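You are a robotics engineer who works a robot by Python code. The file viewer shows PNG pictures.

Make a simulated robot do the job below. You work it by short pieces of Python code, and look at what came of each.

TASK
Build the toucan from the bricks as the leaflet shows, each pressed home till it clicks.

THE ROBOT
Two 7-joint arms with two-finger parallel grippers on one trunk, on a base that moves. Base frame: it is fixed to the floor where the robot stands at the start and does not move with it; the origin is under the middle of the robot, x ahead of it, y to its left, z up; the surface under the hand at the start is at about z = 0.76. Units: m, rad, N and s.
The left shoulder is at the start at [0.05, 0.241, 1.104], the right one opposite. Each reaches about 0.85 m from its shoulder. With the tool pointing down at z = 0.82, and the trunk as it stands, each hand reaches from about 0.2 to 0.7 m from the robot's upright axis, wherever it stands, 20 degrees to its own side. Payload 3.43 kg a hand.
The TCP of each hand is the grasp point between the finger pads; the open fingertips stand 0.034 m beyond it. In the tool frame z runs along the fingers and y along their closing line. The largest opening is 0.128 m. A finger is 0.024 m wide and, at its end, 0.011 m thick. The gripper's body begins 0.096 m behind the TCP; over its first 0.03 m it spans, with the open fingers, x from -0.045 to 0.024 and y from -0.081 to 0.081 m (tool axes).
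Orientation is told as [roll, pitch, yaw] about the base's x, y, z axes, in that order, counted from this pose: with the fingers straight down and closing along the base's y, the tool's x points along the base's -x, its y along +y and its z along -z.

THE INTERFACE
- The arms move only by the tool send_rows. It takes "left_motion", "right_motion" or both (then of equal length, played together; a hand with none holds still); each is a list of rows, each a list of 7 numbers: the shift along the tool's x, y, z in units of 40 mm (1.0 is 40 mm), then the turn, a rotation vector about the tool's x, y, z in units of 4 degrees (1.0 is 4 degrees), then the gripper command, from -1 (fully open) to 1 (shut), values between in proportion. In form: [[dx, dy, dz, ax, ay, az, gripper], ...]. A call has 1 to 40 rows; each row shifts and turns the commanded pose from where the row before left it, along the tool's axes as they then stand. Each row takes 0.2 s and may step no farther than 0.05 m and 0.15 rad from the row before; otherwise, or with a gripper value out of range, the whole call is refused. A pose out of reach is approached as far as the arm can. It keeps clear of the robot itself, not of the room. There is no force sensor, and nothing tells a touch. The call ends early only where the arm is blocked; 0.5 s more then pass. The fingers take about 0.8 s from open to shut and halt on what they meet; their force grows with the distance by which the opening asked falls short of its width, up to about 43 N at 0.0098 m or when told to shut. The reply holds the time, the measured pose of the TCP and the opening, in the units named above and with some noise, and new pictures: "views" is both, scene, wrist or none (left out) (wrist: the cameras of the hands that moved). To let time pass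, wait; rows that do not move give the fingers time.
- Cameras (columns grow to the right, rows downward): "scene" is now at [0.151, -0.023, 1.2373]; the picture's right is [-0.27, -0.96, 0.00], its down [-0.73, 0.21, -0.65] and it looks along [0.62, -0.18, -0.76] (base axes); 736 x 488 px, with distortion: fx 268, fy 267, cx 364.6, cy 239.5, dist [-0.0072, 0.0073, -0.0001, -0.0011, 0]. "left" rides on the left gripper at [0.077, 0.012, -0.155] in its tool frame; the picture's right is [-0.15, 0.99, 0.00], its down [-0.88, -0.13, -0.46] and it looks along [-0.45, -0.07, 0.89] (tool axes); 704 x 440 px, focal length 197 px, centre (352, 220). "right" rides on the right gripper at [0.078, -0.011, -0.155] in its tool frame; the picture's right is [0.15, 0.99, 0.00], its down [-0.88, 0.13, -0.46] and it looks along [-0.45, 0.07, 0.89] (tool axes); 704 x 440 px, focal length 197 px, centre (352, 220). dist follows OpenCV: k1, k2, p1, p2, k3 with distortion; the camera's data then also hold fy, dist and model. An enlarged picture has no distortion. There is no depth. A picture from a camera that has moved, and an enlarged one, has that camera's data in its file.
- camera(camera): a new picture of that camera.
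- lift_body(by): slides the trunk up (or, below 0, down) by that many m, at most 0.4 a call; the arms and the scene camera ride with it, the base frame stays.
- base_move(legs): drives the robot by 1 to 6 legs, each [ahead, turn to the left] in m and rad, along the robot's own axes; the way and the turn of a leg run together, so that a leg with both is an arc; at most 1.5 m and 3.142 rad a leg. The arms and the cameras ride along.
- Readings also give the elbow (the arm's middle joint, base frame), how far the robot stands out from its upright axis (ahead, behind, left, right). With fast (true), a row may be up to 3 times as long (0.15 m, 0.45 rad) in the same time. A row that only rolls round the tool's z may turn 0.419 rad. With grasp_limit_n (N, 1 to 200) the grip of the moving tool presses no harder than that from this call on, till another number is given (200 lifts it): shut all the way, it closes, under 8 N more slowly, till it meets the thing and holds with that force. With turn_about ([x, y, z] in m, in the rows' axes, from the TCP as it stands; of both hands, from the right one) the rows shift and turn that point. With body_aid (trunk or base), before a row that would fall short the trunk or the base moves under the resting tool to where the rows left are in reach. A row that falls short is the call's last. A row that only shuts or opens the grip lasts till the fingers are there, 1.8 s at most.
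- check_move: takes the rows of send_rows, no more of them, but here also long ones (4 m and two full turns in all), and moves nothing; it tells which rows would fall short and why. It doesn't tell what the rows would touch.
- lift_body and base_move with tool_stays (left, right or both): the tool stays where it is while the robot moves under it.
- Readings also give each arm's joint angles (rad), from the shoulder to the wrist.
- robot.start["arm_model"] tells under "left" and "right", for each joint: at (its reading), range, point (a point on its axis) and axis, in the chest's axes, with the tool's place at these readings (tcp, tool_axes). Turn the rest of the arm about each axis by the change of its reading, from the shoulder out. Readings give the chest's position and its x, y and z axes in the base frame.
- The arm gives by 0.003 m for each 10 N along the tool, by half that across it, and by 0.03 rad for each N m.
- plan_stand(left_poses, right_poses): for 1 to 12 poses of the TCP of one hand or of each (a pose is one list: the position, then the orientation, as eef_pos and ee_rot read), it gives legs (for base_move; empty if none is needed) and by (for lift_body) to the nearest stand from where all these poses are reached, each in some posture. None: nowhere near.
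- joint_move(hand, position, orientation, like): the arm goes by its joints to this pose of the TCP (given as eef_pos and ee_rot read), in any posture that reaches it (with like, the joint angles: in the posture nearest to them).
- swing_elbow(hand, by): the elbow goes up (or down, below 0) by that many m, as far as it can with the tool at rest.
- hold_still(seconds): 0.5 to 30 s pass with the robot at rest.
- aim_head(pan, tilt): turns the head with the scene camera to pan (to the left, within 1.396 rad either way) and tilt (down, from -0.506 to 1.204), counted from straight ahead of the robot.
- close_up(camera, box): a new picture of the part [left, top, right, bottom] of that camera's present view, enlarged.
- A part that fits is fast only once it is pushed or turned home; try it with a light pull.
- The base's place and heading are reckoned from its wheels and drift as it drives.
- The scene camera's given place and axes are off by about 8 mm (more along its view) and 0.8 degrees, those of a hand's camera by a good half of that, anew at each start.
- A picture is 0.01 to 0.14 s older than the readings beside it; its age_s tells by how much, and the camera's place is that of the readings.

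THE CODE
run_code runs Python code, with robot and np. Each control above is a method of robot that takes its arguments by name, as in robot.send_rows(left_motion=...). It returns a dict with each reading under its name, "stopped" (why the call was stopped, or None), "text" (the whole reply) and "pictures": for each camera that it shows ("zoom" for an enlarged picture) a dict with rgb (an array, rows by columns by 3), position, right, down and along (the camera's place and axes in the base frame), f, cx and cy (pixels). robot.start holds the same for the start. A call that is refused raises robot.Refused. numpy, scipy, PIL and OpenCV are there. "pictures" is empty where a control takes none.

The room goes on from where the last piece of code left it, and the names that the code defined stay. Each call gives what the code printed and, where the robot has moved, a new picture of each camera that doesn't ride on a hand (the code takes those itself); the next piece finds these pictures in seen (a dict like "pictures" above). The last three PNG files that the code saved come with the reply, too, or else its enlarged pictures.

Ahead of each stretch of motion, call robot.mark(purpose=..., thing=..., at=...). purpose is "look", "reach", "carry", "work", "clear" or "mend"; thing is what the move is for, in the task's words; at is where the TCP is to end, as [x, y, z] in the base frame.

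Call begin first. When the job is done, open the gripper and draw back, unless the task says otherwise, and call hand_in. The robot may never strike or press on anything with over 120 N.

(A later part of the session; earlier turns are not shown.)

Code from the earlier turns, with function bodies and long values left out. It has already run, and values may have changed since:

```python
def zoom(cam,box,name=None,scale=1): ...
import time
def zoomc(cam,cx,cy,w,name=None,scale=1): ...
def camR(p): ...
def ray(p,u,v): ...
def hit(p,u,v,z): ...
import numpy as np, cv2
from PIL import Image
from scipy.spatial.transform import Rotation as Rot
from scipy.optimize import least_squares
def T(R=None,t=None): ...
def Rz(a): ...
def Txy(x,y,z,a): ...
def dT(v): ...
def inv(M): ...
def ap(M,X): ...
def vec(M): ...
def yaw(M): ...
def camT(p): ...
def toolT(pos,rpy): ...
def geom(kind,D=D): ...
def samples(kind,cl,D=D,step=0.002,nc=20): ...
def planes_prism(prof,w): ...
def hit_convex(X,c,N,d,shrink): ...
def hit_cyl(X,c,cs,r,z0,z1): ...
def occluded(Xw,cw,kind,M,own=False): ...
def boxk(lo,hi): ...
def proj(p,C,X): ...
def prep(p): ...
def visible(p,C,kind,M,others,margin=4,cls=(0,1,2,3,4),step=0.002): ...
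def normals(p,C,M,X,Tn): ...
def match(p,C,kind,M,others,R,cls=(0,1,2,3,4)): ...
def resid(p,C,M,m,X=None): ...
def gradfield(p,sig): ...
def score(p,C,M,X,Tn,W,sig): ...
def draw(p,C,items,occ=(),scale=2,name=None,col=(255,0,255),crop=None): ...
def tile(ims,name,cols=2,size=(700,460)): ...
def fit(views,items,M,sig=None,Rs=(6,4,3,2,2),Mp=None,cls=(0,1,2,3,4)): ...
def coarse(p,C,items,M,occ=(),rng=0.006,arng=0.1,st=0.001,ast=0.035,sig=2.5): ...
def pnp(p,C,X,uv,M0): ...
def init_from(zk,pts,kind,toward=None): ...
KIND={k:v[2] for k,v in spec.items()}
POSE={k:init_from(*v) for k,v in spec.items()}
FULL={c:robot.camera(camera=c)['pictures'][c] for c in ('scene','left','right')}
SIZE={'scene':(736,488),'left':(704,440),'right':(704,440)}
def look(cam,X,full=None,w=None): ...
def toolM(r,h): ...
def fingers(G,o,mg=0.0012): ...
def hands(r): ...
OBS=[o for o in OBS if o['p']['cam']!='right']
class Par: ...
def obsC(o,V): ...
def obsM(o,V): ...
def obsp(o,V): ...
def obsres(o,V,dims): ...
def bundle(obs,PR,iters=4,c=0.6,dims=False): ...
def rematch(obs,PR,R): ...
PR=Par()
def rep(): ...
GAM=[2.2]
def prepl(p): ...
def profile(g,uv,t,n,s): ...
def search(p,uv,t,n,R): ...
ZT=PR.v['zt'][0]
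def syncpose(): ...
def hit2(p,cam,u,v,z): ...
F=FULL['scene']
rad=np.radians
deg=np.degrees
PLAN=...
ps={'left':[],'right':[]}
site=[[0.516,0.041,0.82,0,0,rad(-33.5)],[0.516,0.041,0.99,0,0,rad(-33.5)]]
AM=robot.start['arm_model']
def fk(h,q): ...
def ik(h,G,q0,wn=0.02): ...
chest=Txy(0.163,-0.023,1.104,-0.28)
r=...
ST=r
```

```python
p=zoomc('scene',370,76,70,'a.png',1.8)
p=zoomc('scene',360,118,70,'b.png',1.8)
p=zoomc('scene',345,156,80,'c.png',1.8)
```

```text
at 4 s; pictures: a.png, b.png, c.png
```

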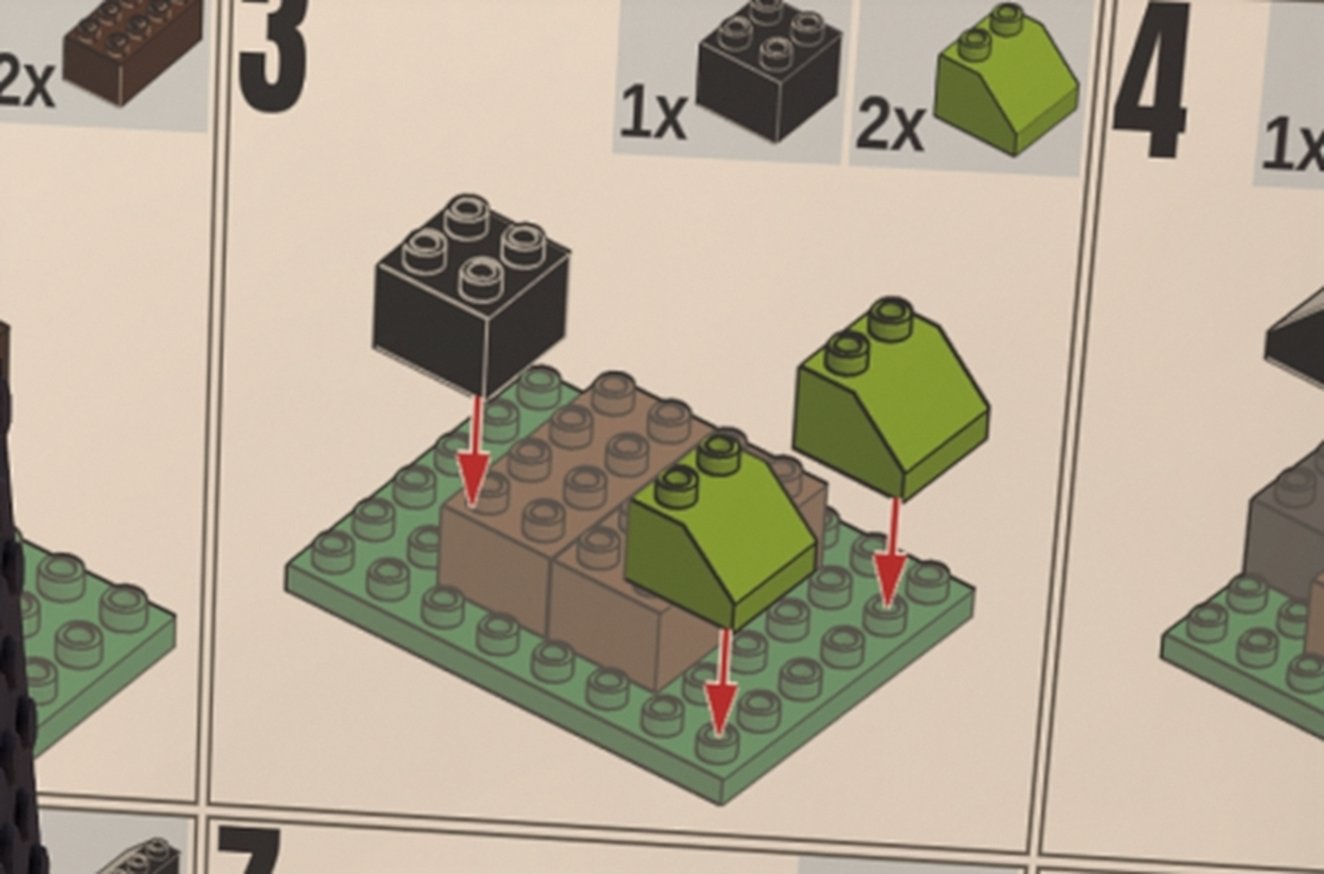

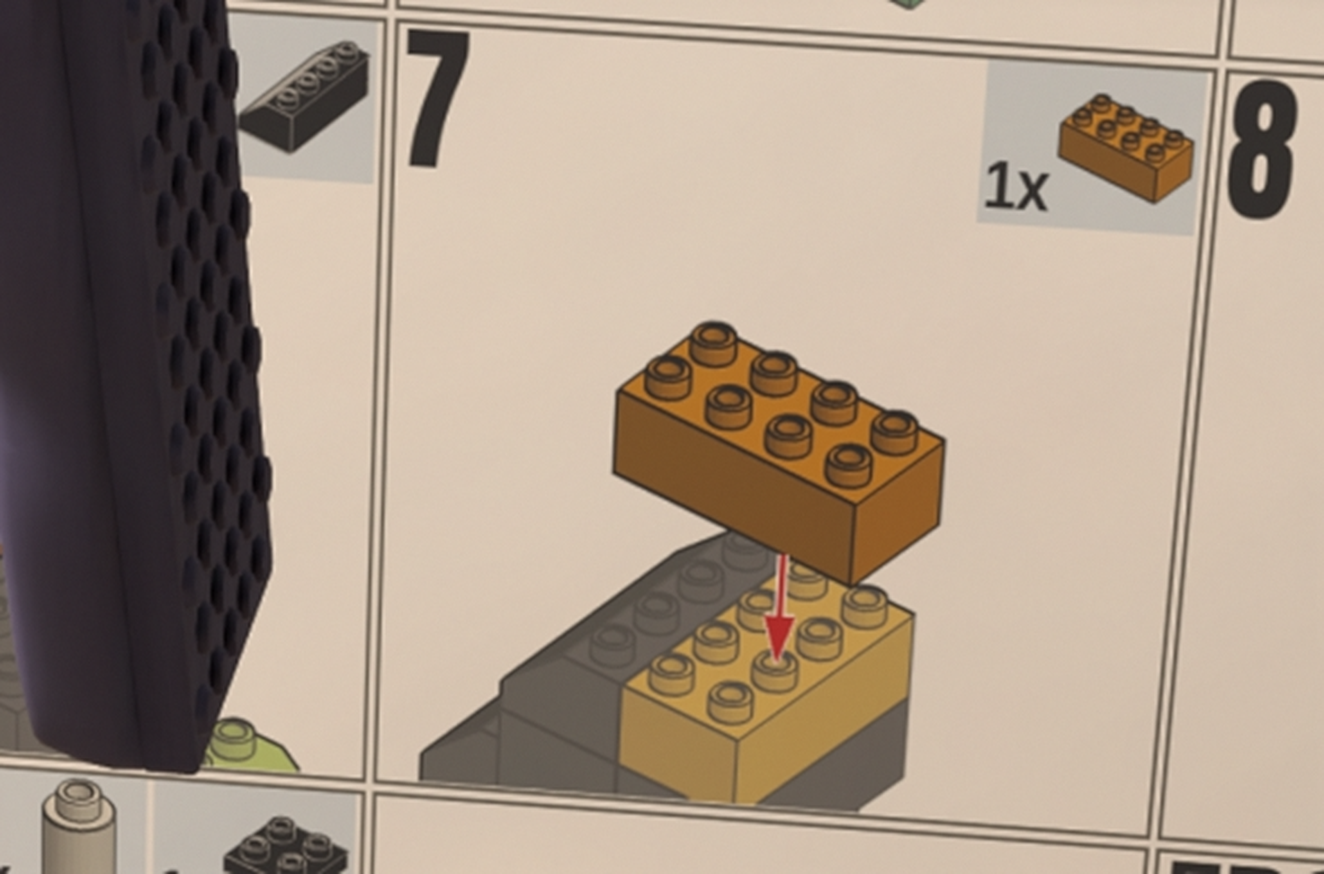

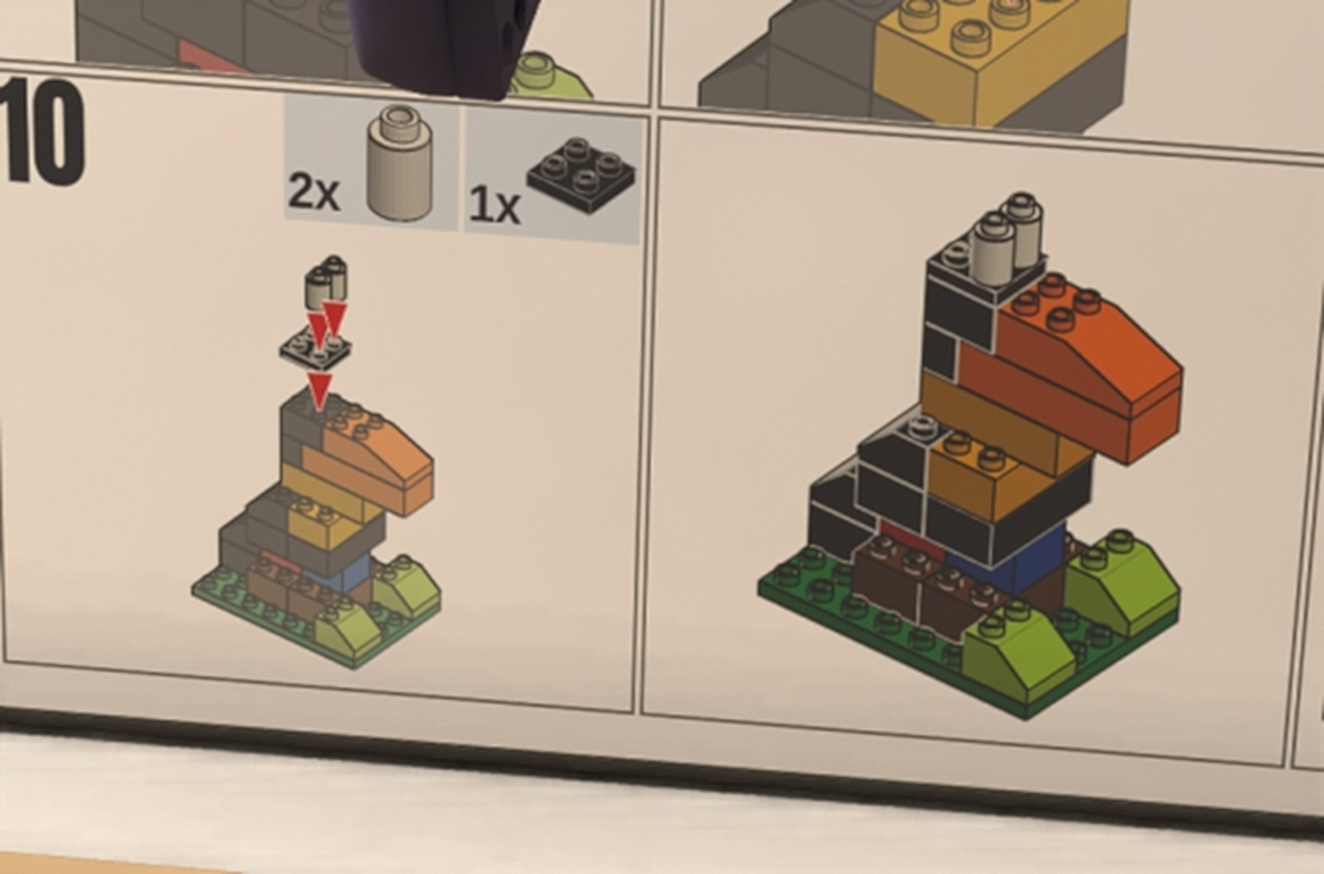

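```python
FULL0=FULL
FULL={c:robot.camera(camera=c)['pictures'][c] for c in ('scene','left','right')}
for h in('left','right'):
    for r_,F_ in((robot.start,FULL0),(ST,FULL)):
        M=inv(toolM(r_,h))@camT(F_[h]);print(h,np.round(M[:3,3]*1000,2),np.round(M[:3,:3].T.ravel(),4))
for o in OBS: o['stop']='old';o['G']=Txy(0,0,1.0,0)
PR.add('old',np.zeros(6),np.array([.02,.02,.0005,.0005,.0005,.03]))
OCC1=hands(ST)
def CC(p): return camT(p)@dT(PR.v[p['cam']])
NEW=[];ims=[]
for c in('scene','left','right'):
    FULL[c]['cam']=c;C=CC(FULL[c])
    for k in POSE:
        X=POSE[k][:3,3]+[0,0,0.01]
        uv=proj(FULL[c],C,X[None])[0]
        if not(20<uv[0]<SIZE[c][0]-20 and 20<uv[1]<SIZE[c][1]-20): continue
        if any(occluded(X[None],C[:3,3],kk,M)[0] for kk,M in OCC1): continue
        NEW.append(dict(p=look(c,X),k=k,occ=OCC1))
for o in NEW:
    if o['p']['cam']=='scene' and o['k'] in('brownA','yelA','yelB','k24B','beak'):
        p=o['p'];k=o['k'];C=CC(p)
        M,sc=coarse(p,C,[(KIND[k],np.eye(4))],POSE[k],OCC1,rng=0.012,arng=0,st=0.001,sig=2)
        M,info=fit([(p,C,OCC1)],[(KIND[k],np.eye(4))],M,sig=[1,1,0.003,3e-3,3e-3,1],Rs=(6,5,4,3,2,2))
        print(k,np.round((M[:3,3]-POSE[k][:3,3])*1000,1),round(np.degrees(yaw(M)-yaw(POSE[k])),1),round(sc,2),info['med'],info['inl'])
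        o['m']=match(p,C,KIND[k],M,OCC1,2)
bundle(OBS+NEW,PR,2,c=30);bundle(OBS+NEW,PR,2,c=2);rep();print(PR.v['old'])
for R in (8,5,3,2):
    rematch(NEW,PR,R);bundle(OBS+NEW,PR,2,c=max(.6,R/4))
rep();print(PR.v['old'])
print([(o['p']['cam'][0],o['k'],round(float(np.median(abs(o['r']))),2)) for o in NEW if o.get('m')])
Image.fromarray(FULL['left']['rgb']).save('a.png');Image.fromarray(FULL['right']['rgb']).save('b.png')
```

```text
left [  78.42   11.45 -155.9 ] [-0.1479  0.989  -0.0022 -0.8797 -0.1325 -0.4568 -0.452  -0.0656  0.8896]
left [  77.66   11.7  -157.37] [-1.470e-01  9.891e-01 -7.000e-04 -8.810e-01 -1.312e-01 -4.546e-01
 -4.498e-01 -6.620e-02  8.907e-01]
right [  76.89  -10.52 -157.61] [ 0.1462  0.9893  0.0013 -0.8805  0.1307 -0.4558 -0.451   0.0655  0.8901]
right [  78.02  -10.57 -154.6 ] [ 1.469e-01  9.892e-01  3.000e-04 -8.800e-01  1.308e-01 -4.566e-01
 -4.517e-01  6.680e-02  8.897e-01]
brownA [ 0.2 -0.4 -0.1] -0.1 0.77 0.17 0.91
beak [ 0.1 -0.5 -0.5] -0.1 0.8 0.12 0.9
k24B [-0.4 -0.4  0. ] -0.1 0.73 0.27 0.89
yelA [-0.6 -0.3 -0.3] -0.2 0.87 0.15 0.98
yelB [-0.8  0.2  0.2] -0.1 0.69 0.2 0.92
scene [ 1.41 -5.78  3.79] [ 0.394 -0.017  0.141] sd [2.  2.  3.  0.6 1.8 2.3] [3.71295435e-08]
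left [ 4.63  1.01 -5.46] [0.077 0.012 0.128] sd [2.  2.  3.1 0.7 1.3 2.6] [-3.27996657e-10]
right [-2.88 -4.69  3.93] [-0.137 -0.216 -0.366] sd [2.  2.  3.1 0.8 1.3 2.6] [2.68734145e-08]
zt [0.77436441] [0.00296879] {'P': np.float64(16.0), 'H': np.float64(18.81), 'Hp': np.float64(6.18), 'Hb': np.float64(6.07), 'ro': np.float64(4.58), 'ri': np.float64(2.89), 'sh': np.float64(4.2), 'gap': np.float64(0.6), 'lip': np.float64(6.72), 'lipb': np.float64(6.66), 'rr': np.float64(7.68)}
[-7.95576509e-05  5.70030773e-04 -2.37015549e-04 -7.50396852e-05
 -1.84873272e-04 -1.63081515e-03]
scene [ 0.48 -5.45  1.72] [0.502 0.278 0.432] sd [0.5 1.6 2.  0.3 1.1 1.5] [-7.84549795e-07]
left [ 4.5   0.91 -7.19] [-0.037 -0.249  0.46 ] sd [0.7 1.2 2.3 0.3 0.8 1.7] [-1.04939248e-08]
right [-2.02 -6.38  0.06] [-0.143 -0.451 -0.039] sd [0.6 1.3 2.3 0.3 0.9 1.7] [2.14977913e-07]
zt [0.77638648] [0.00258803] {'P': np.float64(16.0), 'H': np.float64(18.81), 'Hp': np.float64(6.18), 'Hb': np.float64(6.07), 'ro': np.float64(4.58), 'ri': np.float64(2.89), 'sh': np.float64(4.2), 'gap': np.float64(0.6), 'lip': np.float64(6.72), 'lipb': np.float64(6.66), 'rr': np.float64(7.68)}
[ 2.71343822e-04  1.34381350e-03 -2.51436156e-04 -5.52182592e-05
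  3.60441674e-04 -1.82036301e-03]
[('s', 'eye1', 0.65), ('s', 'eye2', 0.27), ('s', 'kplate', 0.44), ('s', 'k24A', 0.38), ('s', 'brownA', 0.28), ('s', 'limeA', 0.27), ('s', 'blue', 0.42), ('s', 'beak', 0.17), ('s', 'k24B', 0.36), ('s', 'k22A', 0.22), ('s', 'ksl2', 0.33), ('s', 'ksl4', 0.27), ('s', 'brownB', 0.22), ('s', 'yelA', 0.26), ('s', 'yelB', 0.27), ('s', 'limeB', 0.25), ('s', 'k22B', 0.23), ('s', 'k12', 0.43), ('s', 'base', 0.3), ('s', 'or25', 0.26), ('s', 'red', 0.25), ('l', 'eye1', 0.43), ('l', 'eye2', 0.21), ('l', 'kplate', 0.25), ('l', 'k24A', 0.35), ('l', 'brownA', 0.25), ('l', 'limeA', 0.18), ('l', 'blue', 0.29), ('l', 'beak', 0.36), ('l', 'k24B', 0.5), ('l', 'k22A', 0.35), ('l', 'ksl2', 0.25), ('l', 'ksl4', 0.22), ('l', 'yelA', 0.36), ('l', 'yelB', 0.24), ('l', 'limeB', 0.28), ('l', 'k22B', 0.18), ('l', 'k12', 0.27), ('l', 'base', 0.5), ('l', 'or25', 0.34), ('l', 'red', 0.5), ('r', 'eye1', 1.02), ('r', 'eye2', 0.95), ('r', 'kplate', 0.68), ('r', 'k24A', 0.81), ('r', 'brownA', 0.94), ('r', 'blue', 0.94), ('r', 'beak', 1.4), ('r', 'k22A', 1.03), ('r', 'brownB', 0.54), ('r', 'yelA', 0.95), ('r', 'yelB', 1.47), ('r', 'limeB', 0.59), ('r', 'k22B', 0.94), ('r', 'k12', 0.91), ('r', 'base', 0.96), ('r', 'or25', 0.26), ('r', 'red', 0.29)]
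at 4 s; pictures: a.png, b.png
```

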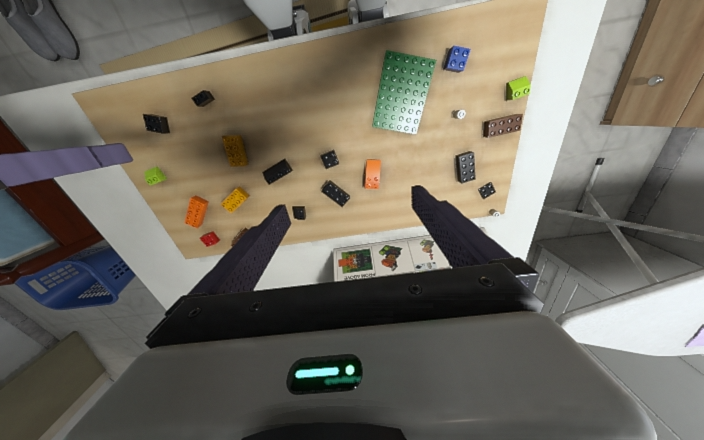

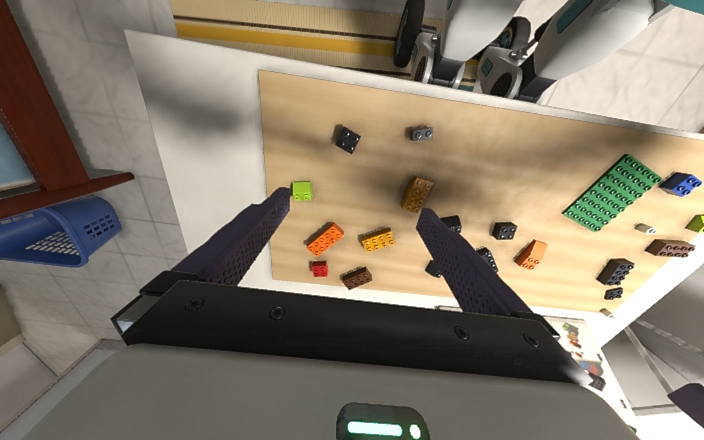

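```python
print(np.round(vec(inv(inv(camT(FULL0['left']))@camT(FULL0['right']))@inv(camT(FULL['left']))@camT(FULL['right']))*1000,2))
for h in('left','right'):
    for F_,ch in((FULL0,Txy(0,0,0,0)),(FULL,Txy(0.1542,-0.0012,0,-np.arcsin(0.2825)))):
        print(h,np.round(vec(inv(ch)@camT(F_[h]))*1000,1))
for o in NEW:
    if o['p']['cam']!='scene':
        o['stop']='s1'+o['p']['cam'];o['G']=toolM(ST,o['p']['cam']);PR.add(o['stop'],np.zeros(6),np.array([.001]*3+[.001]*3))
for R in (4,3,2):
    rematch(NEW,PR,R);bundle(OBS+NEW,PR,2,c=max(.6,R/4))
rep();print(np.round(PR.v['old']*1000,2),np.round(PR.v['s1left']*1000,2),np.round(PR.v['s1right']*1000,2))
print([(o['p']['cam'][0],o['k'],round(float(np.median(abs(o['r']))),2)) for o in NEW if o.get('m')])
FT={}
FT['l0']=zoomc('left',270,225,117);FT['l1']=zoomc('left',435,205,117);FT['r0']=zoomc('right',270,210,117);FT['r1']=zoomc('right',440,228,117)
tile([(255*(FT[k]['rgb']/255.)**0.55).astype(np.uint8) for k in FT],'a.png',2,(760,475))
```

```text
[-1.57 -1.21  0.71 -2.4  -0.67  1.03]
left [ 361.5   31.6 1233.4 2080.8 1796.3  435.8]
left [ 361.3   32.5 1233.4 2081.4 1797.5  434.2]
right [ 279.4 -355.8 1140.5 1822.3 2109.5  508.5]
right [ 278.7 -356.6 1139.5 1822.7 2108.   509.1]
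scene [ 1.79 -5.05  2.38] [ 0.444 -0.033  0.131] sd [1.3 1.8 2.4 0.3 1.6 2.1] [-5.47391747e-08]
left [ 4.52 -0.03 -6.91] [0.027 0.016 0.118] sd [1.4 1.6 2.6 0.5 1.1 2.4] [8.15741206e-08]
right [-2.42 -5.62  2.62] [-0.201 -0.232 -0.388] sd [1.3 1.6 2.6 0.6 1.1 2.4] [-1.27689459e-07]
zt [0.7754078] [0.00273595] {'P': np.float64(16.0), 'H': np.float64(18.81), 'Hp': np.float64(6.18), 'Hb': np.float64(6.07), 'ro': np.float64(4.58), 'ri': np.float64(2.89), 'sh': np.float64(4.2), 'gap': np.float64(0.6), 'lip': np.float64(6.72), 'lipb': np.float64(6.66), 'rr': np.float64(7.68)}
[ 0.12  0.42 -0.07  0.13  0.12 -1.78] [-0.48 -0.17  0.09 -0.04 -0.55  0.57] [ 0.52  1.1  -0.61  0.83 -0.92  0.3 ]
[('s', 'eye1', 0.43), ('s', 'eye2', 0.24), ('s', 'kplate', 0.28), ('s', 'k24A', 0.27), ('s', 'brownA', 0.2), ('s', 'limeA', 0.19), ('s', 'blue', 0.35), ('s', 'beak', 0.13), ('s', 'k24B', 0.3), ('s', 'k22A', 0.32), ('s', 'ksl2', 0.23), ('s', 'ksl4', 0.2), ('s', 'brownB', 0.23), ('s', 'yelA', 0.2), ('s', 'yelB', 0.24), ('s', 'limeB', 0.22), ('s', 'k22B', 0.19), ('s', 'k12', 0.25), ('s', 'base', 0.28), ('s', 'or25', 0.19), ('s', 'red', 0.19), ('l', 'eye1', 0.26), ('l', 'eye2', 0.24), ('l', 'kplate', 0.26), ('l', 'k24A', 0.25), ('l', 'brownA', 0.24), ('l', 'limeA', 0.19), ('l', 'blue', 0.28), ('l', 'beak', 0.24), ('l', 'k24B', 0.27), ('l', 'k22A', 0.37), ('l', 'ksl2', 0.21), ('l', 'ksl4', 0.19), ('l', 'yelA', 0.2), ('l', 'yelB', 0.24), ('l', 'limeB', 0.22), ('l', 'k22B', 0.18), ('l', 'k12', 0.31), ('l', 'base', 0.47), ('l', 'or25', 0.2), ('l', 'red', 0.22), ('r', 'eye1', 1.09), ('r', 'eye2', 1.17), ('r', 'kplate', 0.8), ('r', 'k24A', 0.92), ('r', 'brownA', 0.84), ('r', 'blue', 0.79), ('r', 'beak', 0.87), ('r', 'k22A', 0.79), ('r', 'brownB', 0.25), ('r', 'yelA', 0.17), ('r', 'yelB', 0.25), ('r', 'limeB',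 0.3), ('r', 'k22B', 0.54), ('r', 'k12', 0.63), ('r', 'base', 1.01), ('r', 'or25', 0.16), ('r', 'red', 0.2)]
at 4 s; pictures: a.png
```

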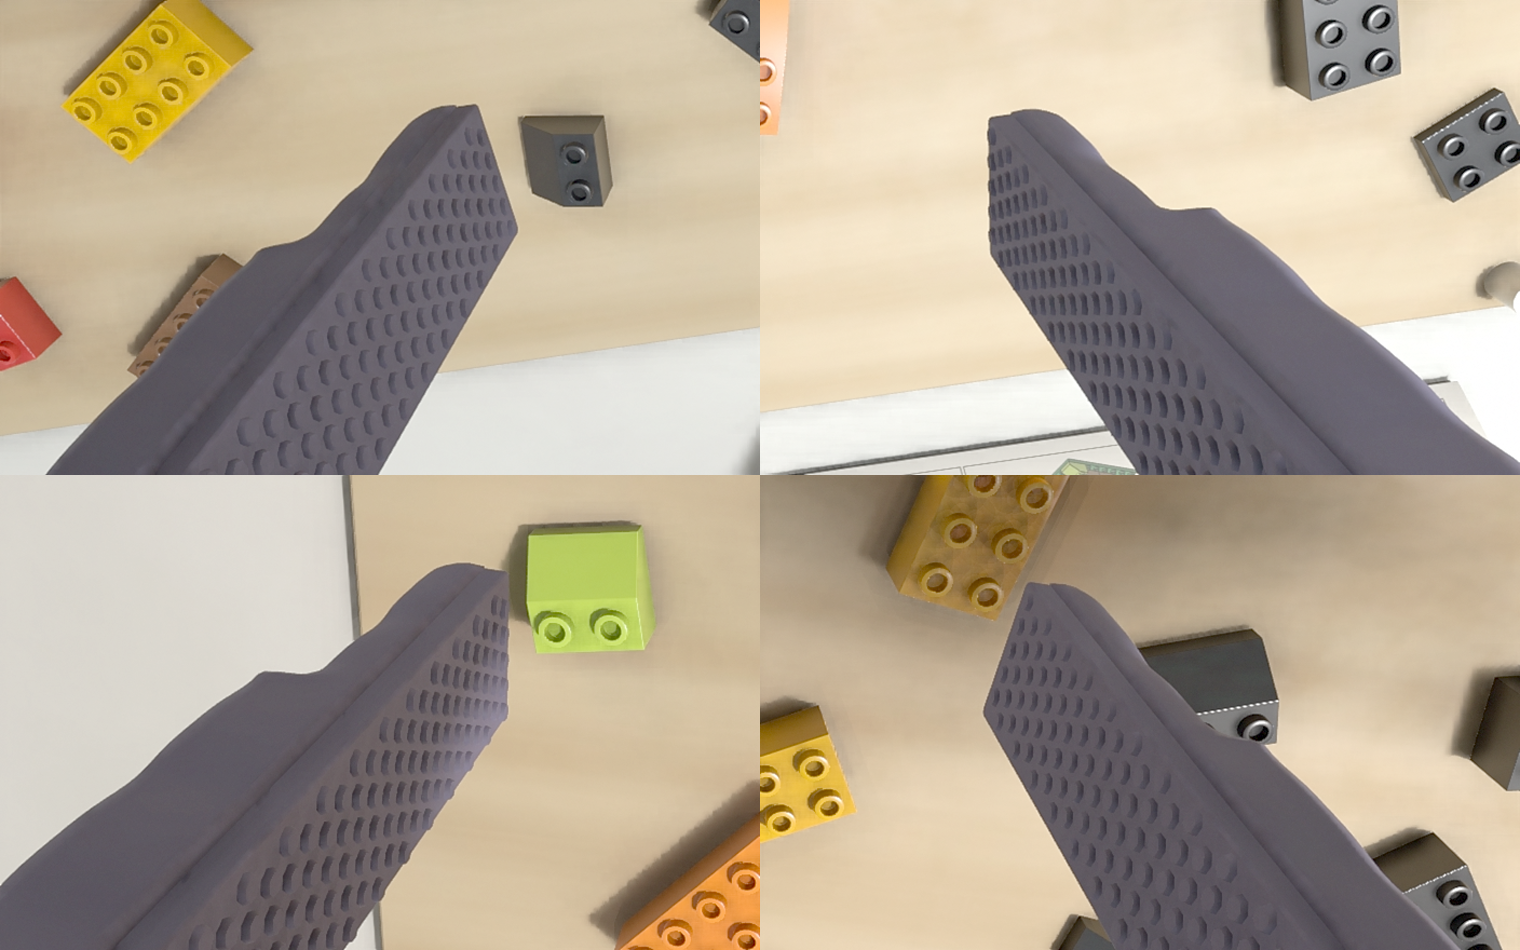

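```python
for o in NEW:
    if o['p']['cam']=='right':
        p=o['p'];k=o['k'];C=obsC(o,PR.v)
        M,sc=coarse(p,C,[(KIND[k],np.eye(4))],obsM(o,PR.v),OCC1,rng=0.005,arng=0,st=0.0007,sig=1.5)
        try: M2,info=fit([(p,C,OCC1)],[(KIND[k],np.eye(4))],M,sig=[1,1,0.001,3e-3,3e-3,.02],Rs=(3,2,2))
        except Exception as e: o['m']=None;continue
        print(k,np.round((M2[:3,3]-obsM(o,PR.v)[:3,3])*1000,1),round(sc,2),info['med'],info['inl'])
        o['m']=match(p,C,KIND[k],M2,OCC1,2) if info['inl']>0.75 else None
bundle(OBS+NEW,PR,3,c=10);bundle(OBS+NEW,PR,2,c=2)
for R in (3,2):
    rematch(NEW,PR,R);bundle(OBS+NEW,PR,2,c=max(.6,R/4))
rep();print(np.round(PR.v['old']*1000,2),np.round(PR.v['s1left']*1000,2),np.round(PR.v['s1right']*1000,2))
print([(o['k'],round(float(np.median(abs(o['r']))),2)) for o in NEW if o.get('m') and o['p']['cam']=='right'])
def mount(h):
    s=1 if h=='left' else -1
    a=rad(8.45)*s;t=rad(27.12)
    r=np.array([-np.sin(a),np.cos(a),0]);al=np.array([-np.sin(t)*np.cos(a),-np.sin(t)*np.sin(a),np.cos(t)])
    return T(np.array([r,np.cross(al,r),al]).T,[0.0775,0.0115*s,-0.155])
MNT={h:mount(h) for h in('left','right')};print(np.round(MNT['left'],4))
FC={'l0':[(477,105),(517,230)],'l1':[(230,117),(231,252)],'r0':[(507,97),(507,240)],'r1':[(267,108),(224,237)]}
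def tipcheck():
    for k in FC:
        h='left' if k[0]=='l' else 'right';C=MNT[h]@dT(PR.v[h]);p=FT[k]
        for u,v in FC[k]:
            d=C[:3,:3]@np.array([(u/1.0795-p['cx'])/p['f'],(v/1.0795-p['cy'])/p['f'],1]);print(k,np.round((C[:3,3]+d*(0.034-C[2,3])/d[2])*1000,1))
tipcheck()
```

```text
eye1 [ 0.1 -0.8 -0.1] 0.7 0.31 0.82
eye2 [-0.1 -1.8  0.1] 0.91 0.32 0.95
kplate [ 0.5 -0.6 -0.3] 0.9 0.33 0.9
k24A [ 0.5 -0.4 -0.4] 0.91 0.27 0.9
brownA [ 0.3 -1.2 -0.3] 0.89 0.3 0.93
blue [ 0.5 -1.1 -0.5] 1.02 0.25 0.95
beak [ 0.2 -0.2 -0.3] 0.91 0.16 0.88
k22A [ 0.3 -0.1 -0.3] 0.92 0.23 0.95
brownB [ 0.2 -0.1 -0.1] 0.84 0.16 0.93
yelA [ 0.1 -0.  -0.1] 0.99 0.15 0.92
yelB [ 0.2  0.1 -0.3] 0.83 0.28 0.94
limeB [-0.   0.  -0.1] 0.85 0.24 0.93
k22B [ 0.1  0.1 -0.2] 0.74 0.43 0.82
k12 [ 0.2  0.1 -0.2] 0.85 0.53 0.74
base [ 0.8  0.2 -1.1] 0.9 0.23 0.96
or25 [-0.1  0.   0.1] 0.95 0.14 0.96
red [ 0.  -0.1  0. ] 0.93 0.15 0.92
scene [ 1.56 -5.17  2.8 ] [ 0.403 -0.012  0.119] sd [1.3 1.8 2.4 0.3 1.6 2.1] [-6.05230735e-08]
left [ 4.7   0.2  -6.25] [ 0.076 -0.002  0.104] sd [1.4 1.6 2.6 0.5 1.1 2.4] [-9.90074217e-09]
right [-2.69 -5.15  2.96] [-0.112 -0.218 -0.389] sd [1.3 1.6 2.6 0.6 1.1 2.4] [8.74938788e-08]
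zt [0.77490134] [0.00273677] {'P': np.float64(16.0), 'H': np.float64(18.81), 'Hp': np.float64(6.18), 'Hb': np.float64(6.07), 'ro': np.float64(4.58), 'ri': np.float64(2.89), 'sh': np.float64(4.2), 'gap': np.float64(0.6), 'lip': np.float64(6.72), 'lipb': np.float64(6.66), 'rr': np.float64(7.68)}
[ 0.03  0.53 -0.07 -0.01 -0.09 -1.87] [-0.33 -0.02  0.03  0.27 -0.84  0.46] [ 0.32  0.8  -1.02  0.2   0.47 -0.87]
[('eye1', 0.34), ('eye2', 0.39), ('kplate', 0.33), ('k24A', 0.32), ('brownA', 0.33), ('blue', 0.23), ('beak', 0.18), ('k22A', 0.24), ('brownB', 0.16), ('yelA', 0.14), ('yelB', 0.29), ('limeB', 0.23), ('k22B', 0.49), ('k12', 0.59), ('base', 0.23), ('or25', 0.14), ('red', 0.17)]
[[-0.1469 -0.8804 -0.4509  0.0775]
 [ 0.9891 -0.1308 -0.067   0.0115]
 [ 0.     -0.4559  0.8901 -0.155 ]
 [ 0.      0.      0.      1.    ]]
l0 [ 10.3 -65.7  34. ]
l0 [-13.5 -65.9  34. ]
l1 [10.3 67.8 34. ]
l1 [-13.2  67.6  34. ]
r0 [ 11.6 -66.4  34. ]
r0 [-12.4 -66.2  34. ]
r1 [11.3 66.9 34. ]
r1 [-12.4  67.2  34. ]
at 4 s; pictures: none, as the robot has not moved
```

```python
syncpose();ZT=PR.v['zt'][0]
lib4=r'''
from scipy.spatial.transform import Slerp
def down(x,y,z,a): return toolT([x,y,z],[0,0,a])
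def tyaw(G): return np.arctan2(-G[1,0],-G[0,0])
def gcmd(o): return float(np.clip(1-o/0.064,-1,1))
def up(G,dz): H=G.copy();H[2,3]+=dz;return H
def curve(pts,rs,n=400):
    "polyline with rounded corners"
    pts=[np.array(p,float) for p in pts];out=[pts[0]]
    for i in range(1,len(pts)-1):
        a,b,c=pts[i-1],pts[i],pts[i+1];la=np.linalg.norm(b-a);lc=np.linalg.norm(c-b)
        if la<1e-6 or lc<1e-6: continue
        r=rs[i-1];ra=min(r,la*(0.5 if i>1 else 0.8));rc=min(r,lc*(0.5 if i<len(pts)-2 else 0.8))
        p0=b+(a-b)/la*ra;p1=b+(c-b)/lc*rc
        for t in np.linspace(0,1,20): out.append((1-t)**2*p0+2*t*(1-t)*b+t*t*p1)
    out.append(pts[-1]);out=np.array(out)
    s=np.r_[0,np.cumsum(np.linalg.norm(np.diff(out,axis=0),axis=1))]
    ss=np.linspace(0,s[-1],n);return np.array([np.interp(ss,s,out[:,i]) for i in range(3)]).T,ss
def path(G0,G1,via=(),r=0.05,dyaw=None,rot=(0,0),vmax=0.046,wmax=0.14,v0=0.014,v1=0.010,acc=0.014):
    """poses from G0 to G1; the turn is made between rot[0] m after the start and rot[1] m before the end"""
    P,s=curve([G0[:3,3],*via,G1[:3,3]],[r]*len(via) if np.isscalar(r) else r);L=s[-1]
    da=(tyaw(G1)-tyaw(G0)+np.pi)%(2*np.pi)-np.pi
    if dyaw is not None: da+=2*np.pi*round((dyaw-da)/(2*np.pi))
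    rest=Rot.from_matrix((Rz(da)@G0[:3,:3]).T@G1[:3,:3]).as_rotvec()
    a0,a1=rot[0],L-rot[1]
    if a1-a0<1e-4: a0,a1=0,L
    u=np.clip((s-a0)/max(a1-a0,1e-9),0,1) if L>1e-6 else np.linspace(0,1,len(s))
    u=0.5*u+0.5*u*u*(3-2*u)
    ang=abs(da)+np.linalg.norm(rest)
    v=np.minimum(vmax,np.minimum(np.sqrt(v0**2+2*acc*s),np.sqrt(v1**2+2*acc*(L-s))))
    dt=np.maximum(np.diff(s)/v[1:],np.diff(u)*ang/wmax);t=np.r_[0,np.cumsum(dt+1e-9)]
    n=max(1,int(np.ceil(t[-1]-1e-3)));tt=np.linspace(0,t[-1],n+1)[1:]
    out=[]
    for x in tt:
        p=[np.interp(x,t,P[:,i]) for i in range(3)];uu=np.interp(x,t,u)
        out.append(T(Rz(da*uu)@G0[:3,:3]@Rot.from_rotvec(rest*uu).as_matrix(),p))
    return out
def torows(G0,Gs,gs):
    rows=[];G=G0
    if np.isscalar(gs): gs=[gs]*len(Gs)
    for H,g in zip(Gs,gs):
        v=vec(inv(G)@H);rows.append([*(v[:3]/0.04),*(np.degrees(v[3:])/4),float(g)]);G=H
    return [[float(x) for x in r] for r in rows]
def foot(kind,M):
    if kind[0]=='round': t=np.linspace(0,2*np.pi,16,endpoint=False);X=np.c_[.008*np.cos(t),.008*np.sin(t),0*t]
    else: a=kind[1]*.008;b=kind[2]*.008;X=np.array([[-a,-b,0],[a,-b,0],[a,b,0],[-a,b,0]])
    return ap(M,X)[:,:2]
def pdist(A,B):
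    A=(A*1000).astype(np.float32);B=(B*1000).astype(np.float32)
    def den(P): return np.vstack([P+(np.roll(P,-1,0)-P)*t for t in np.linspace(0,1,12,endpoint=False)]).astype(np.float32)
    return min(min(-cv2.pointPolygonTest(B,(float(x),float(y)),True) for x,y in den(A)),min(-cv2.pointPolygonTest(A,(float(x),float(y)),True) for x,y in den(B)))
def clearance(G,o,names):
    out={}
    for s in(1,-1):
        F=ap(G,np.array([[-.012,s*o/2,.034],[.012,s*o/2,.034],[.012,s*(o/2+.016),.034],[-.012,s*(o/2+.016),.034]]))[:,:2]
        for k in names:
            if np.linalg.norm(POSE[k][:2,3]-G[:2,3])<0.2:
                d=pdist(F,foot(KIND[k],POSE[k]))
                if d<25: out[k]=round(min(d,out.get(k,99)),1)
    return out
'''
open('lib4.py','w').write(lib4);exec(lib4)
WID={'brownA':.064,'brownB':.064,'k24A':.064,'k24B':.064,'ksl4':.064,'yelB':.064,'eye1':.016,'eye2':.016}
for i,(k,h,a) in enumerate(PLAN):
    rest=[x[0] for x in PLAN[i+1:]]+['base']
    print(k,np.round(POSE[k][:2,3],4),round(deg(yaw(POSE[k])),1),clearance(down(*POSE[k][:2,3],0.82,rad(a)),WID.get(k,.032)+0.018,rest))
CMD={h:camT(FULL[h])@inv(MNT[h]) for h in('left','right')}
for h in CMD: print(np.round(vec(inv(toolM(ST,h))@CMD[h])*1000,1))
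Gh=down(*POSE['brownA'][:2,3],ZT+0.034+0.045,yaw(POSE['brownA'])+np.pi/2)
Gs=path(CMD['left'],Gh,via=[Gh[:3,3]+[0,0,0.07]],r=0.08)
print(len(Gs));print(robot.check_move(left_motion=torows(CMD['left'],Gs,gcmd(0.082)))['text'])
```

```text
brownA [0.6533 0.2116] -102.1 {}
brownB [ 0.6515 -0.4594] -67.9 {}
k22A [ 0.5623 -0.1451] -94.2 {}
limeA [0.5971 0.2463] 173.8 {}
limeB [ 0.4232 -0.5333] 174.4 {}
ksl2 [ 0.6461 -0.2792] -114.4 {}
red [ 0.6115 -0.5396] 85.7 {'or25': -0.1}
blue [0.5031 0.1474] -123.5 {'base': -6.6}
k24A [0.7086 0.1268] 173.8 {'kplate': 18.6}
k24B [ 0.6402 -0.1694] -154.5 {}
ksl4 [ 0.5353 -0.2688] -176.3 {}
yelB [ 0.4593 -0.3245] 155.4 {}
yelA [ 0.5504 -0.4014] -75.6 {}
k12 [ 0.3547 -0.317 ] 0.3 {}
or25 [ 0.535  -0.5129] -55.9 {}
k22B [ 0.3481 -0.4366] -126.4 {}
beak [ 0.6336 -0.0711] 152.6 {}
kplate [0.79   0.1666] -166.9 {}
eye1 [0.8554 0.1717] 0.0 {}
eye2 [0.5942 0.1347] -0.0 {}
[ 0.4  0.3 -2.3 -0.9  1.3  0.1]
[ 0.4  0.9  0.3  0.2 -0.9  0.1]
11
every row is in reach
at 4 s; pictures: scene
```

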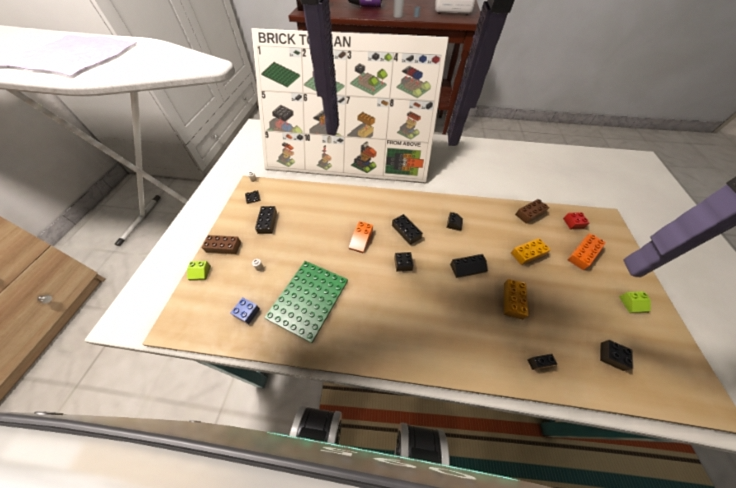

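```python
CMD={'left':down(0.5820,-0.1050,1.0775,-0.2858),'right':down(0.3985,-0.4336,0.9840,-0.2880)}
GR={'left':-1.0,'right':-1.0}
LOG=[]
def send(h,Gs,gs,h2=None,Gs2=None,gs2=None,quiet=False,**kw):
    global ST
    if np.isscalar(gs): gs=[gs]*len(Gs)
    gs=list(gs);Gs=list(Gs);mv={h:(Gs,gs)}
    if h2:
        if np.isscalar(gs2): gs2=[gs2]*len(Gs2)
        mv[h2]=(list(Gs2),list(gs2))
    n=max(len(v[0]) for v in mv.values())
    a={}
    for hh,(G_,g_) in mv.items():
        G_+= [G_[-1]]*(n-len(G_));g_+=[g_[-1]]*(n-len(g_));a[hh+'_motion']=torows(CMD[hh],G_,g_)
    if not kw.pop('nocheck',False):
        c=robot.check_move(**a)['text']
        if 'every row is in reach' not in c or 'short' in c: print('CHECK:',c);raise RuntimeError('not in reach')
    r=robot.send_rows(**a,**kw);ST=r
    for hh,(G_,g_) in mv.items():
        CMD[hh]=G_[-1];GR[hh]=g_[-1];Gm=toolM(r,hh)
        e=np.r_[Gm[:3,3]-CMD[hh][:3,3],Rot.from_matrix(Gm[:3,:3]@CMD[hh][:3,:3].T).as_rotvec()]
        LOG.append((hh,CMD[hh].copy(),Gm,r['t']))
        if not quiet: print(hh,'t',r['t'],'n',n,'pos',r[hh+'_eef_pos'],'err',np.round(e*1000,1),'open',r[hh+'_opening'],'q',r[hh+'_joint angles'],'chest',r['chest position'][2])
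    if r['stopped']: print('STOPPED',r['stopped'],r['text']);raise RuntimeError('stopped')
    return r
Gs=path(CMD['left'],Gh,via=[Gh[:3,3]+[0,0,0.07]],r=0.08)
robot.mark(purpose='reach',thing='first brown 2x4 brick',at=[float(x) for x in Gh[:3,3]])
r=send('left',Gs,gcmd(0.082));print(r['text'])
def fresh(c):
    FULL[c]=robot.camera(camera=c)['pictures'][c];FULL[c]['cam']=c;return FULL[c]
p=fresh('left');Image.fromarray(p['rgb']).save('a.png')
print(np.round(vec(inv(CMD['left'])@camT(p)@inv(MNT['left']))*1000,1))
p=look('left',POSE['brownA'][:3,3]+[0,0,.015],w=140)
draw(p,CC(p),[(KIND['brownA'],POSE['brownA'])],hands(ST),name='b.png')
```

```text
left t 6.3 n 11 pos [0.6556, 0.2128, 0.8528] err [ 2.3  1.2 -1.1 -1.7  1.4 -3.5] open 0.0821 q [1.698, 1.203, -1.778, 1.908, -1.555, 1.471, -2.372] chest 1.1065
t: 6.3
left_eef_pos: [0.6556, 0.2128, 0.8528]
left_ee_rot: [-0.002, 0.001, -0.215]
left_opening: 0.0821
left_joint angles: [1.698, 1.203, -1.778, 1.908, -1.555, 1.471, -2.372]
left_elbow: [0.4729, 0.4492, 1.1183]
right_eef_pos: [0.3985, -0.434, 0.9848]
right_ee_rot: [0.0, 0.0, -0.289]
right_opening: 0.1279
right_joint angles: [-0.309, 2.012, 0.49, 2.08, -1.133, 1.492, -2.473]
right_elbow: [0.111, -0.5265, 1.234]
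left joints allow a turn about the tool's z of: [0.524, -5.236]
trunk travel left (down, up): [-0.275, 0.126]
robot x, y, heading: [0.1534, 0.0011, -0.289]
stands out: [0.469, 0.28, 0.589, 0.591]
chest position: [0.1537, 0.0009, 1.1065]
chest axes: [[0.9593, -0.2824, 0.0], [0.2824, 0.9593, -0.0001], [0.0, 0.0001, 1.0]]
head pan, tilt: [0.148, 0.949]
[-1.4  2.  -0.8  0.3  1.2  1.2]
at 6 s; pictures: scene, a.png, b.png
```

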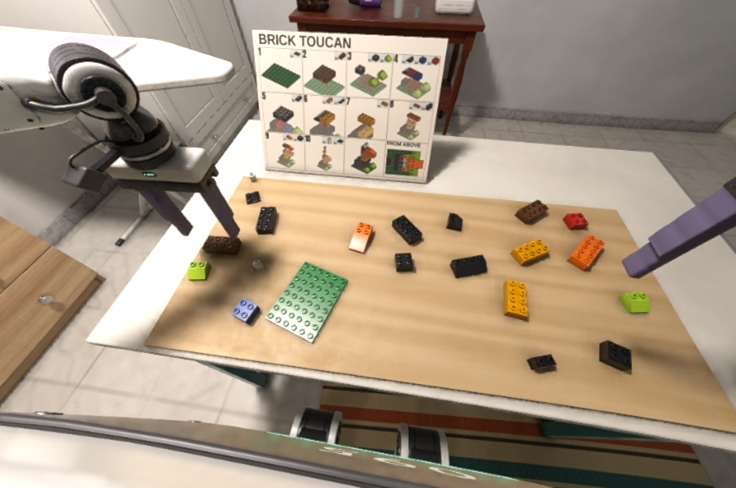

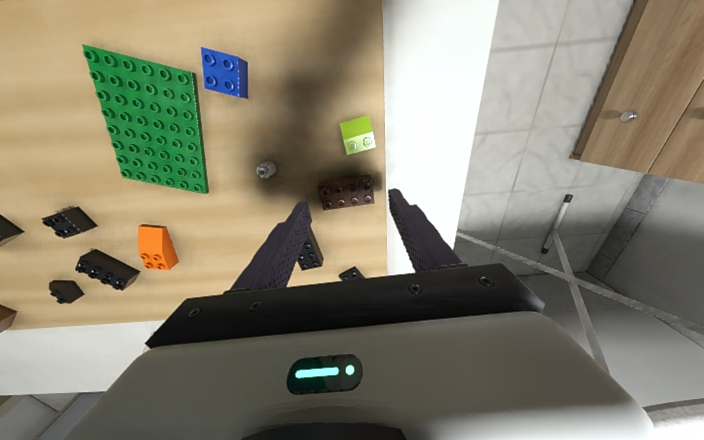

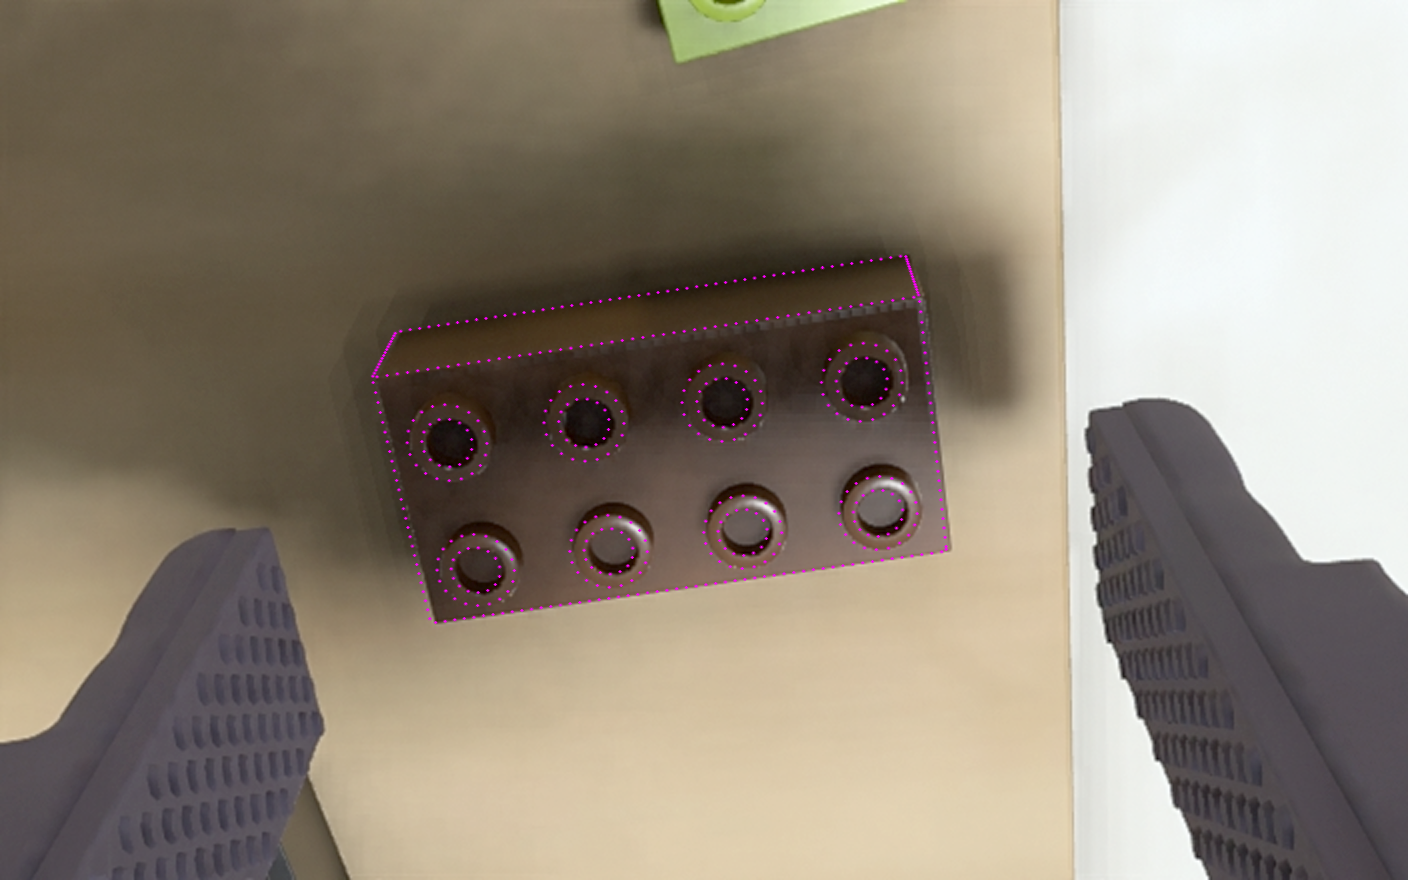

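```python
def onplane(h,p,u,v,z=0.034):
    C=MNT[h]@dT(PR.v[h]);d=C[:3,:3]@np.array([(u-p['cx'])/p['f'],(v-p['cy'])/p['f'],1]);return np.round((C[:3,3]+d*(z-C[2,3])/d[2])*1000,1)
for u,v in[(272,528),(324,728),(1090,412),(1094,590)]: print(onplane('left',p,u/2,v/2))
pb=p
ALL=OBS+NEW;NS=[1]
def handG(h): return camT(FULL[h])@inv(MNT[h])
def occs(): return fingers(handG('left'),ST['left_opening']+0.004)+fingers(handG('right'),ST['right_opening']+0.004)
def observe(c,names,maxd=0.45):
    NS[0]+=1;sid='s%d'%NS[0];occ=occs();C=CC(FULL[c]);out=[]
    PR.add(sid,np.zeros(6),np.array([.0007]*3+[.0008]*3))
    for k in names:
        X=POSE[k][:3,3]+[0,0,0.01];uv=proj(FULL[c],C,X[None])[0]
        if c!='scene' and np.linalg.norm(X-C[:3,3])>maxd: continue
        if not(20<uv[0]<SIZE[c][0]-20 and 20<uv[1]<SIZE[c][1]-20): continue
        if any(occluded(X[None],C[:3,3],kk,M)[0] for kk,M in occ): continue
        out.append(dict(p=look(c,X,w=200 if(k=='base' and c!='scene') else None),k=k,occ=occ,stop=sid,G=handG(c) if c!='scene' else camT(FULL[c])))
    return out
for c in('scene','right'): fresh(c)
N=observe('left',list(POSE))
def absorb(N,Rs=(7,4,2,2)):
    global ZT
    for R in Rs[:-1]:
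        rematch(N,PR,R)
        bundle(ALL+N,PR,1 if R>2 else 2,c=max(.6,R/4))
    ALL.extend(N);syncpose();ZT=PR.v['zt'][0]
    print([(o['k'],round(float(np.median(abs(o['r']))),2)) for o in N if o.get('m')]);print({s:np.round(PR.v[s]*1000,2) for s in set(o['stop'] for o in N)})
t=time.time();absorb(N);rep();print(time.time()-t)
for u,v in[(272,528),(324,728),(1090,412),(1094,590)]: print(onplane('left',pb,u/2,v/2))
tipcheck()
print(np.round(vec(inv(CMD['left'])@handG('left'))*1000,1))
Image.fromarray(N[0]['p']['rgb']).save('a.png')
```

```text
[ 10.2 -41.7  34. ]
[-13.6 -42.   34. ]
[10.1 44.1 34. ]
[-9.7 43.2 34. ]
[('eye2', 0.55), ('k24A', 0.23), ('brownA', 0.47), ('limeA', 0.55), ('blue', 0.42), ('beak', 0.28), ('base', 0.17)]
{'s2': array([ 0.05, -0.44, -0.08,  0.75, -0.59,  1.92])}
scene [ 1.52 -5.5   3.48] [0.413 0.002 0.119] sd [1.2 1.7 2.3 0.3 1.2 1.6] [-5.21452823e-08]
left [ 4.68  0.53 -5.64] [ 0.055 -0.025  0.105] sd [1.1 1.4 2.5 0.4 0.9 1.8] [-1.13555531e-09]
right [-2.92 -4.71  3.36] [-0.112 -0.235 -0.387] sd [1.2 1.5 2.5 0.6 0.9 1.8] [5.55082603e-08]
zt [0.77467502] [0.00267455] {'P': np.float64(16.0), 'H': np.float64(18.81), 'Hp': np.float64(6.18), 'Hb': np.float64(6.07), 'ro': np.float64(4.58), 'ri': np.float64(2.89), 'sh': np.float64(4.2), 'gap': np.float64(0.6), 'lip': np.float64(6.72), 'lipb': np.float64(6.66), 'rr': np.float64(7.68)}
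1.9619581699371338
[  9.7 -41.8  34. ]
[-14.1 -42.1  34. ]
[ 9.6 43.8 34. ]
[-10.2  42.9  34. ]
l0 [  9.8 -65.8  34. ]
l0 [-13.9 -65.9  34. ]
l1 [ 9.8 67.5 34. ]
l1 [-13.7  67.3  34. ]
r0 [ 11.  -66.6  34. ]
r0 [-12.9 -66.4  34. ]
r1 [10.7 66.7 34. ]
r1 [-12.9  66.9  34. ]
[-1.4  2.  -0.8  0.3  1.2  1.2]
at 6 s; pictures: a.png
```

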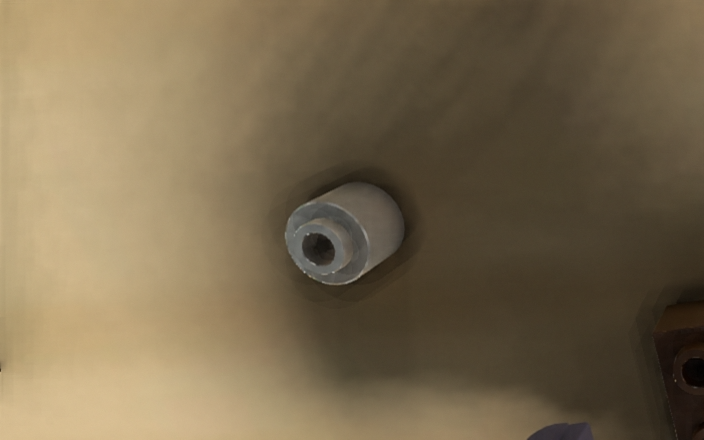

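```python
G=handG('left')
ps_=look('scene',ap(G,np.array([0,0,0.03])),w=90)
im=cv2.resize((255*(ps_['rgb']/255.)**0.55).astype(np.uint8),None,fx=2,fy=2,interpolation=cv2.INTER_CUBIC)
o=ST['left_opening']
for z,col in((0.034,(255,0,0)),(0.027,(0,255,0))):
    X=np.array([[sx*0.0114-0.002,sy*o/2+0.0008,z] for sx in(1,-1) for sy in(1,-1)])
    for q in (proj(ps_,CC(ps_),ap(G,X))+.5)*2: cv2.circle(im,(int(q[0]),int(q[1])),4,col,-1)
Image.fromarray(im).save('a.png')
```

```text
at 6 s; pictures: a.png
```

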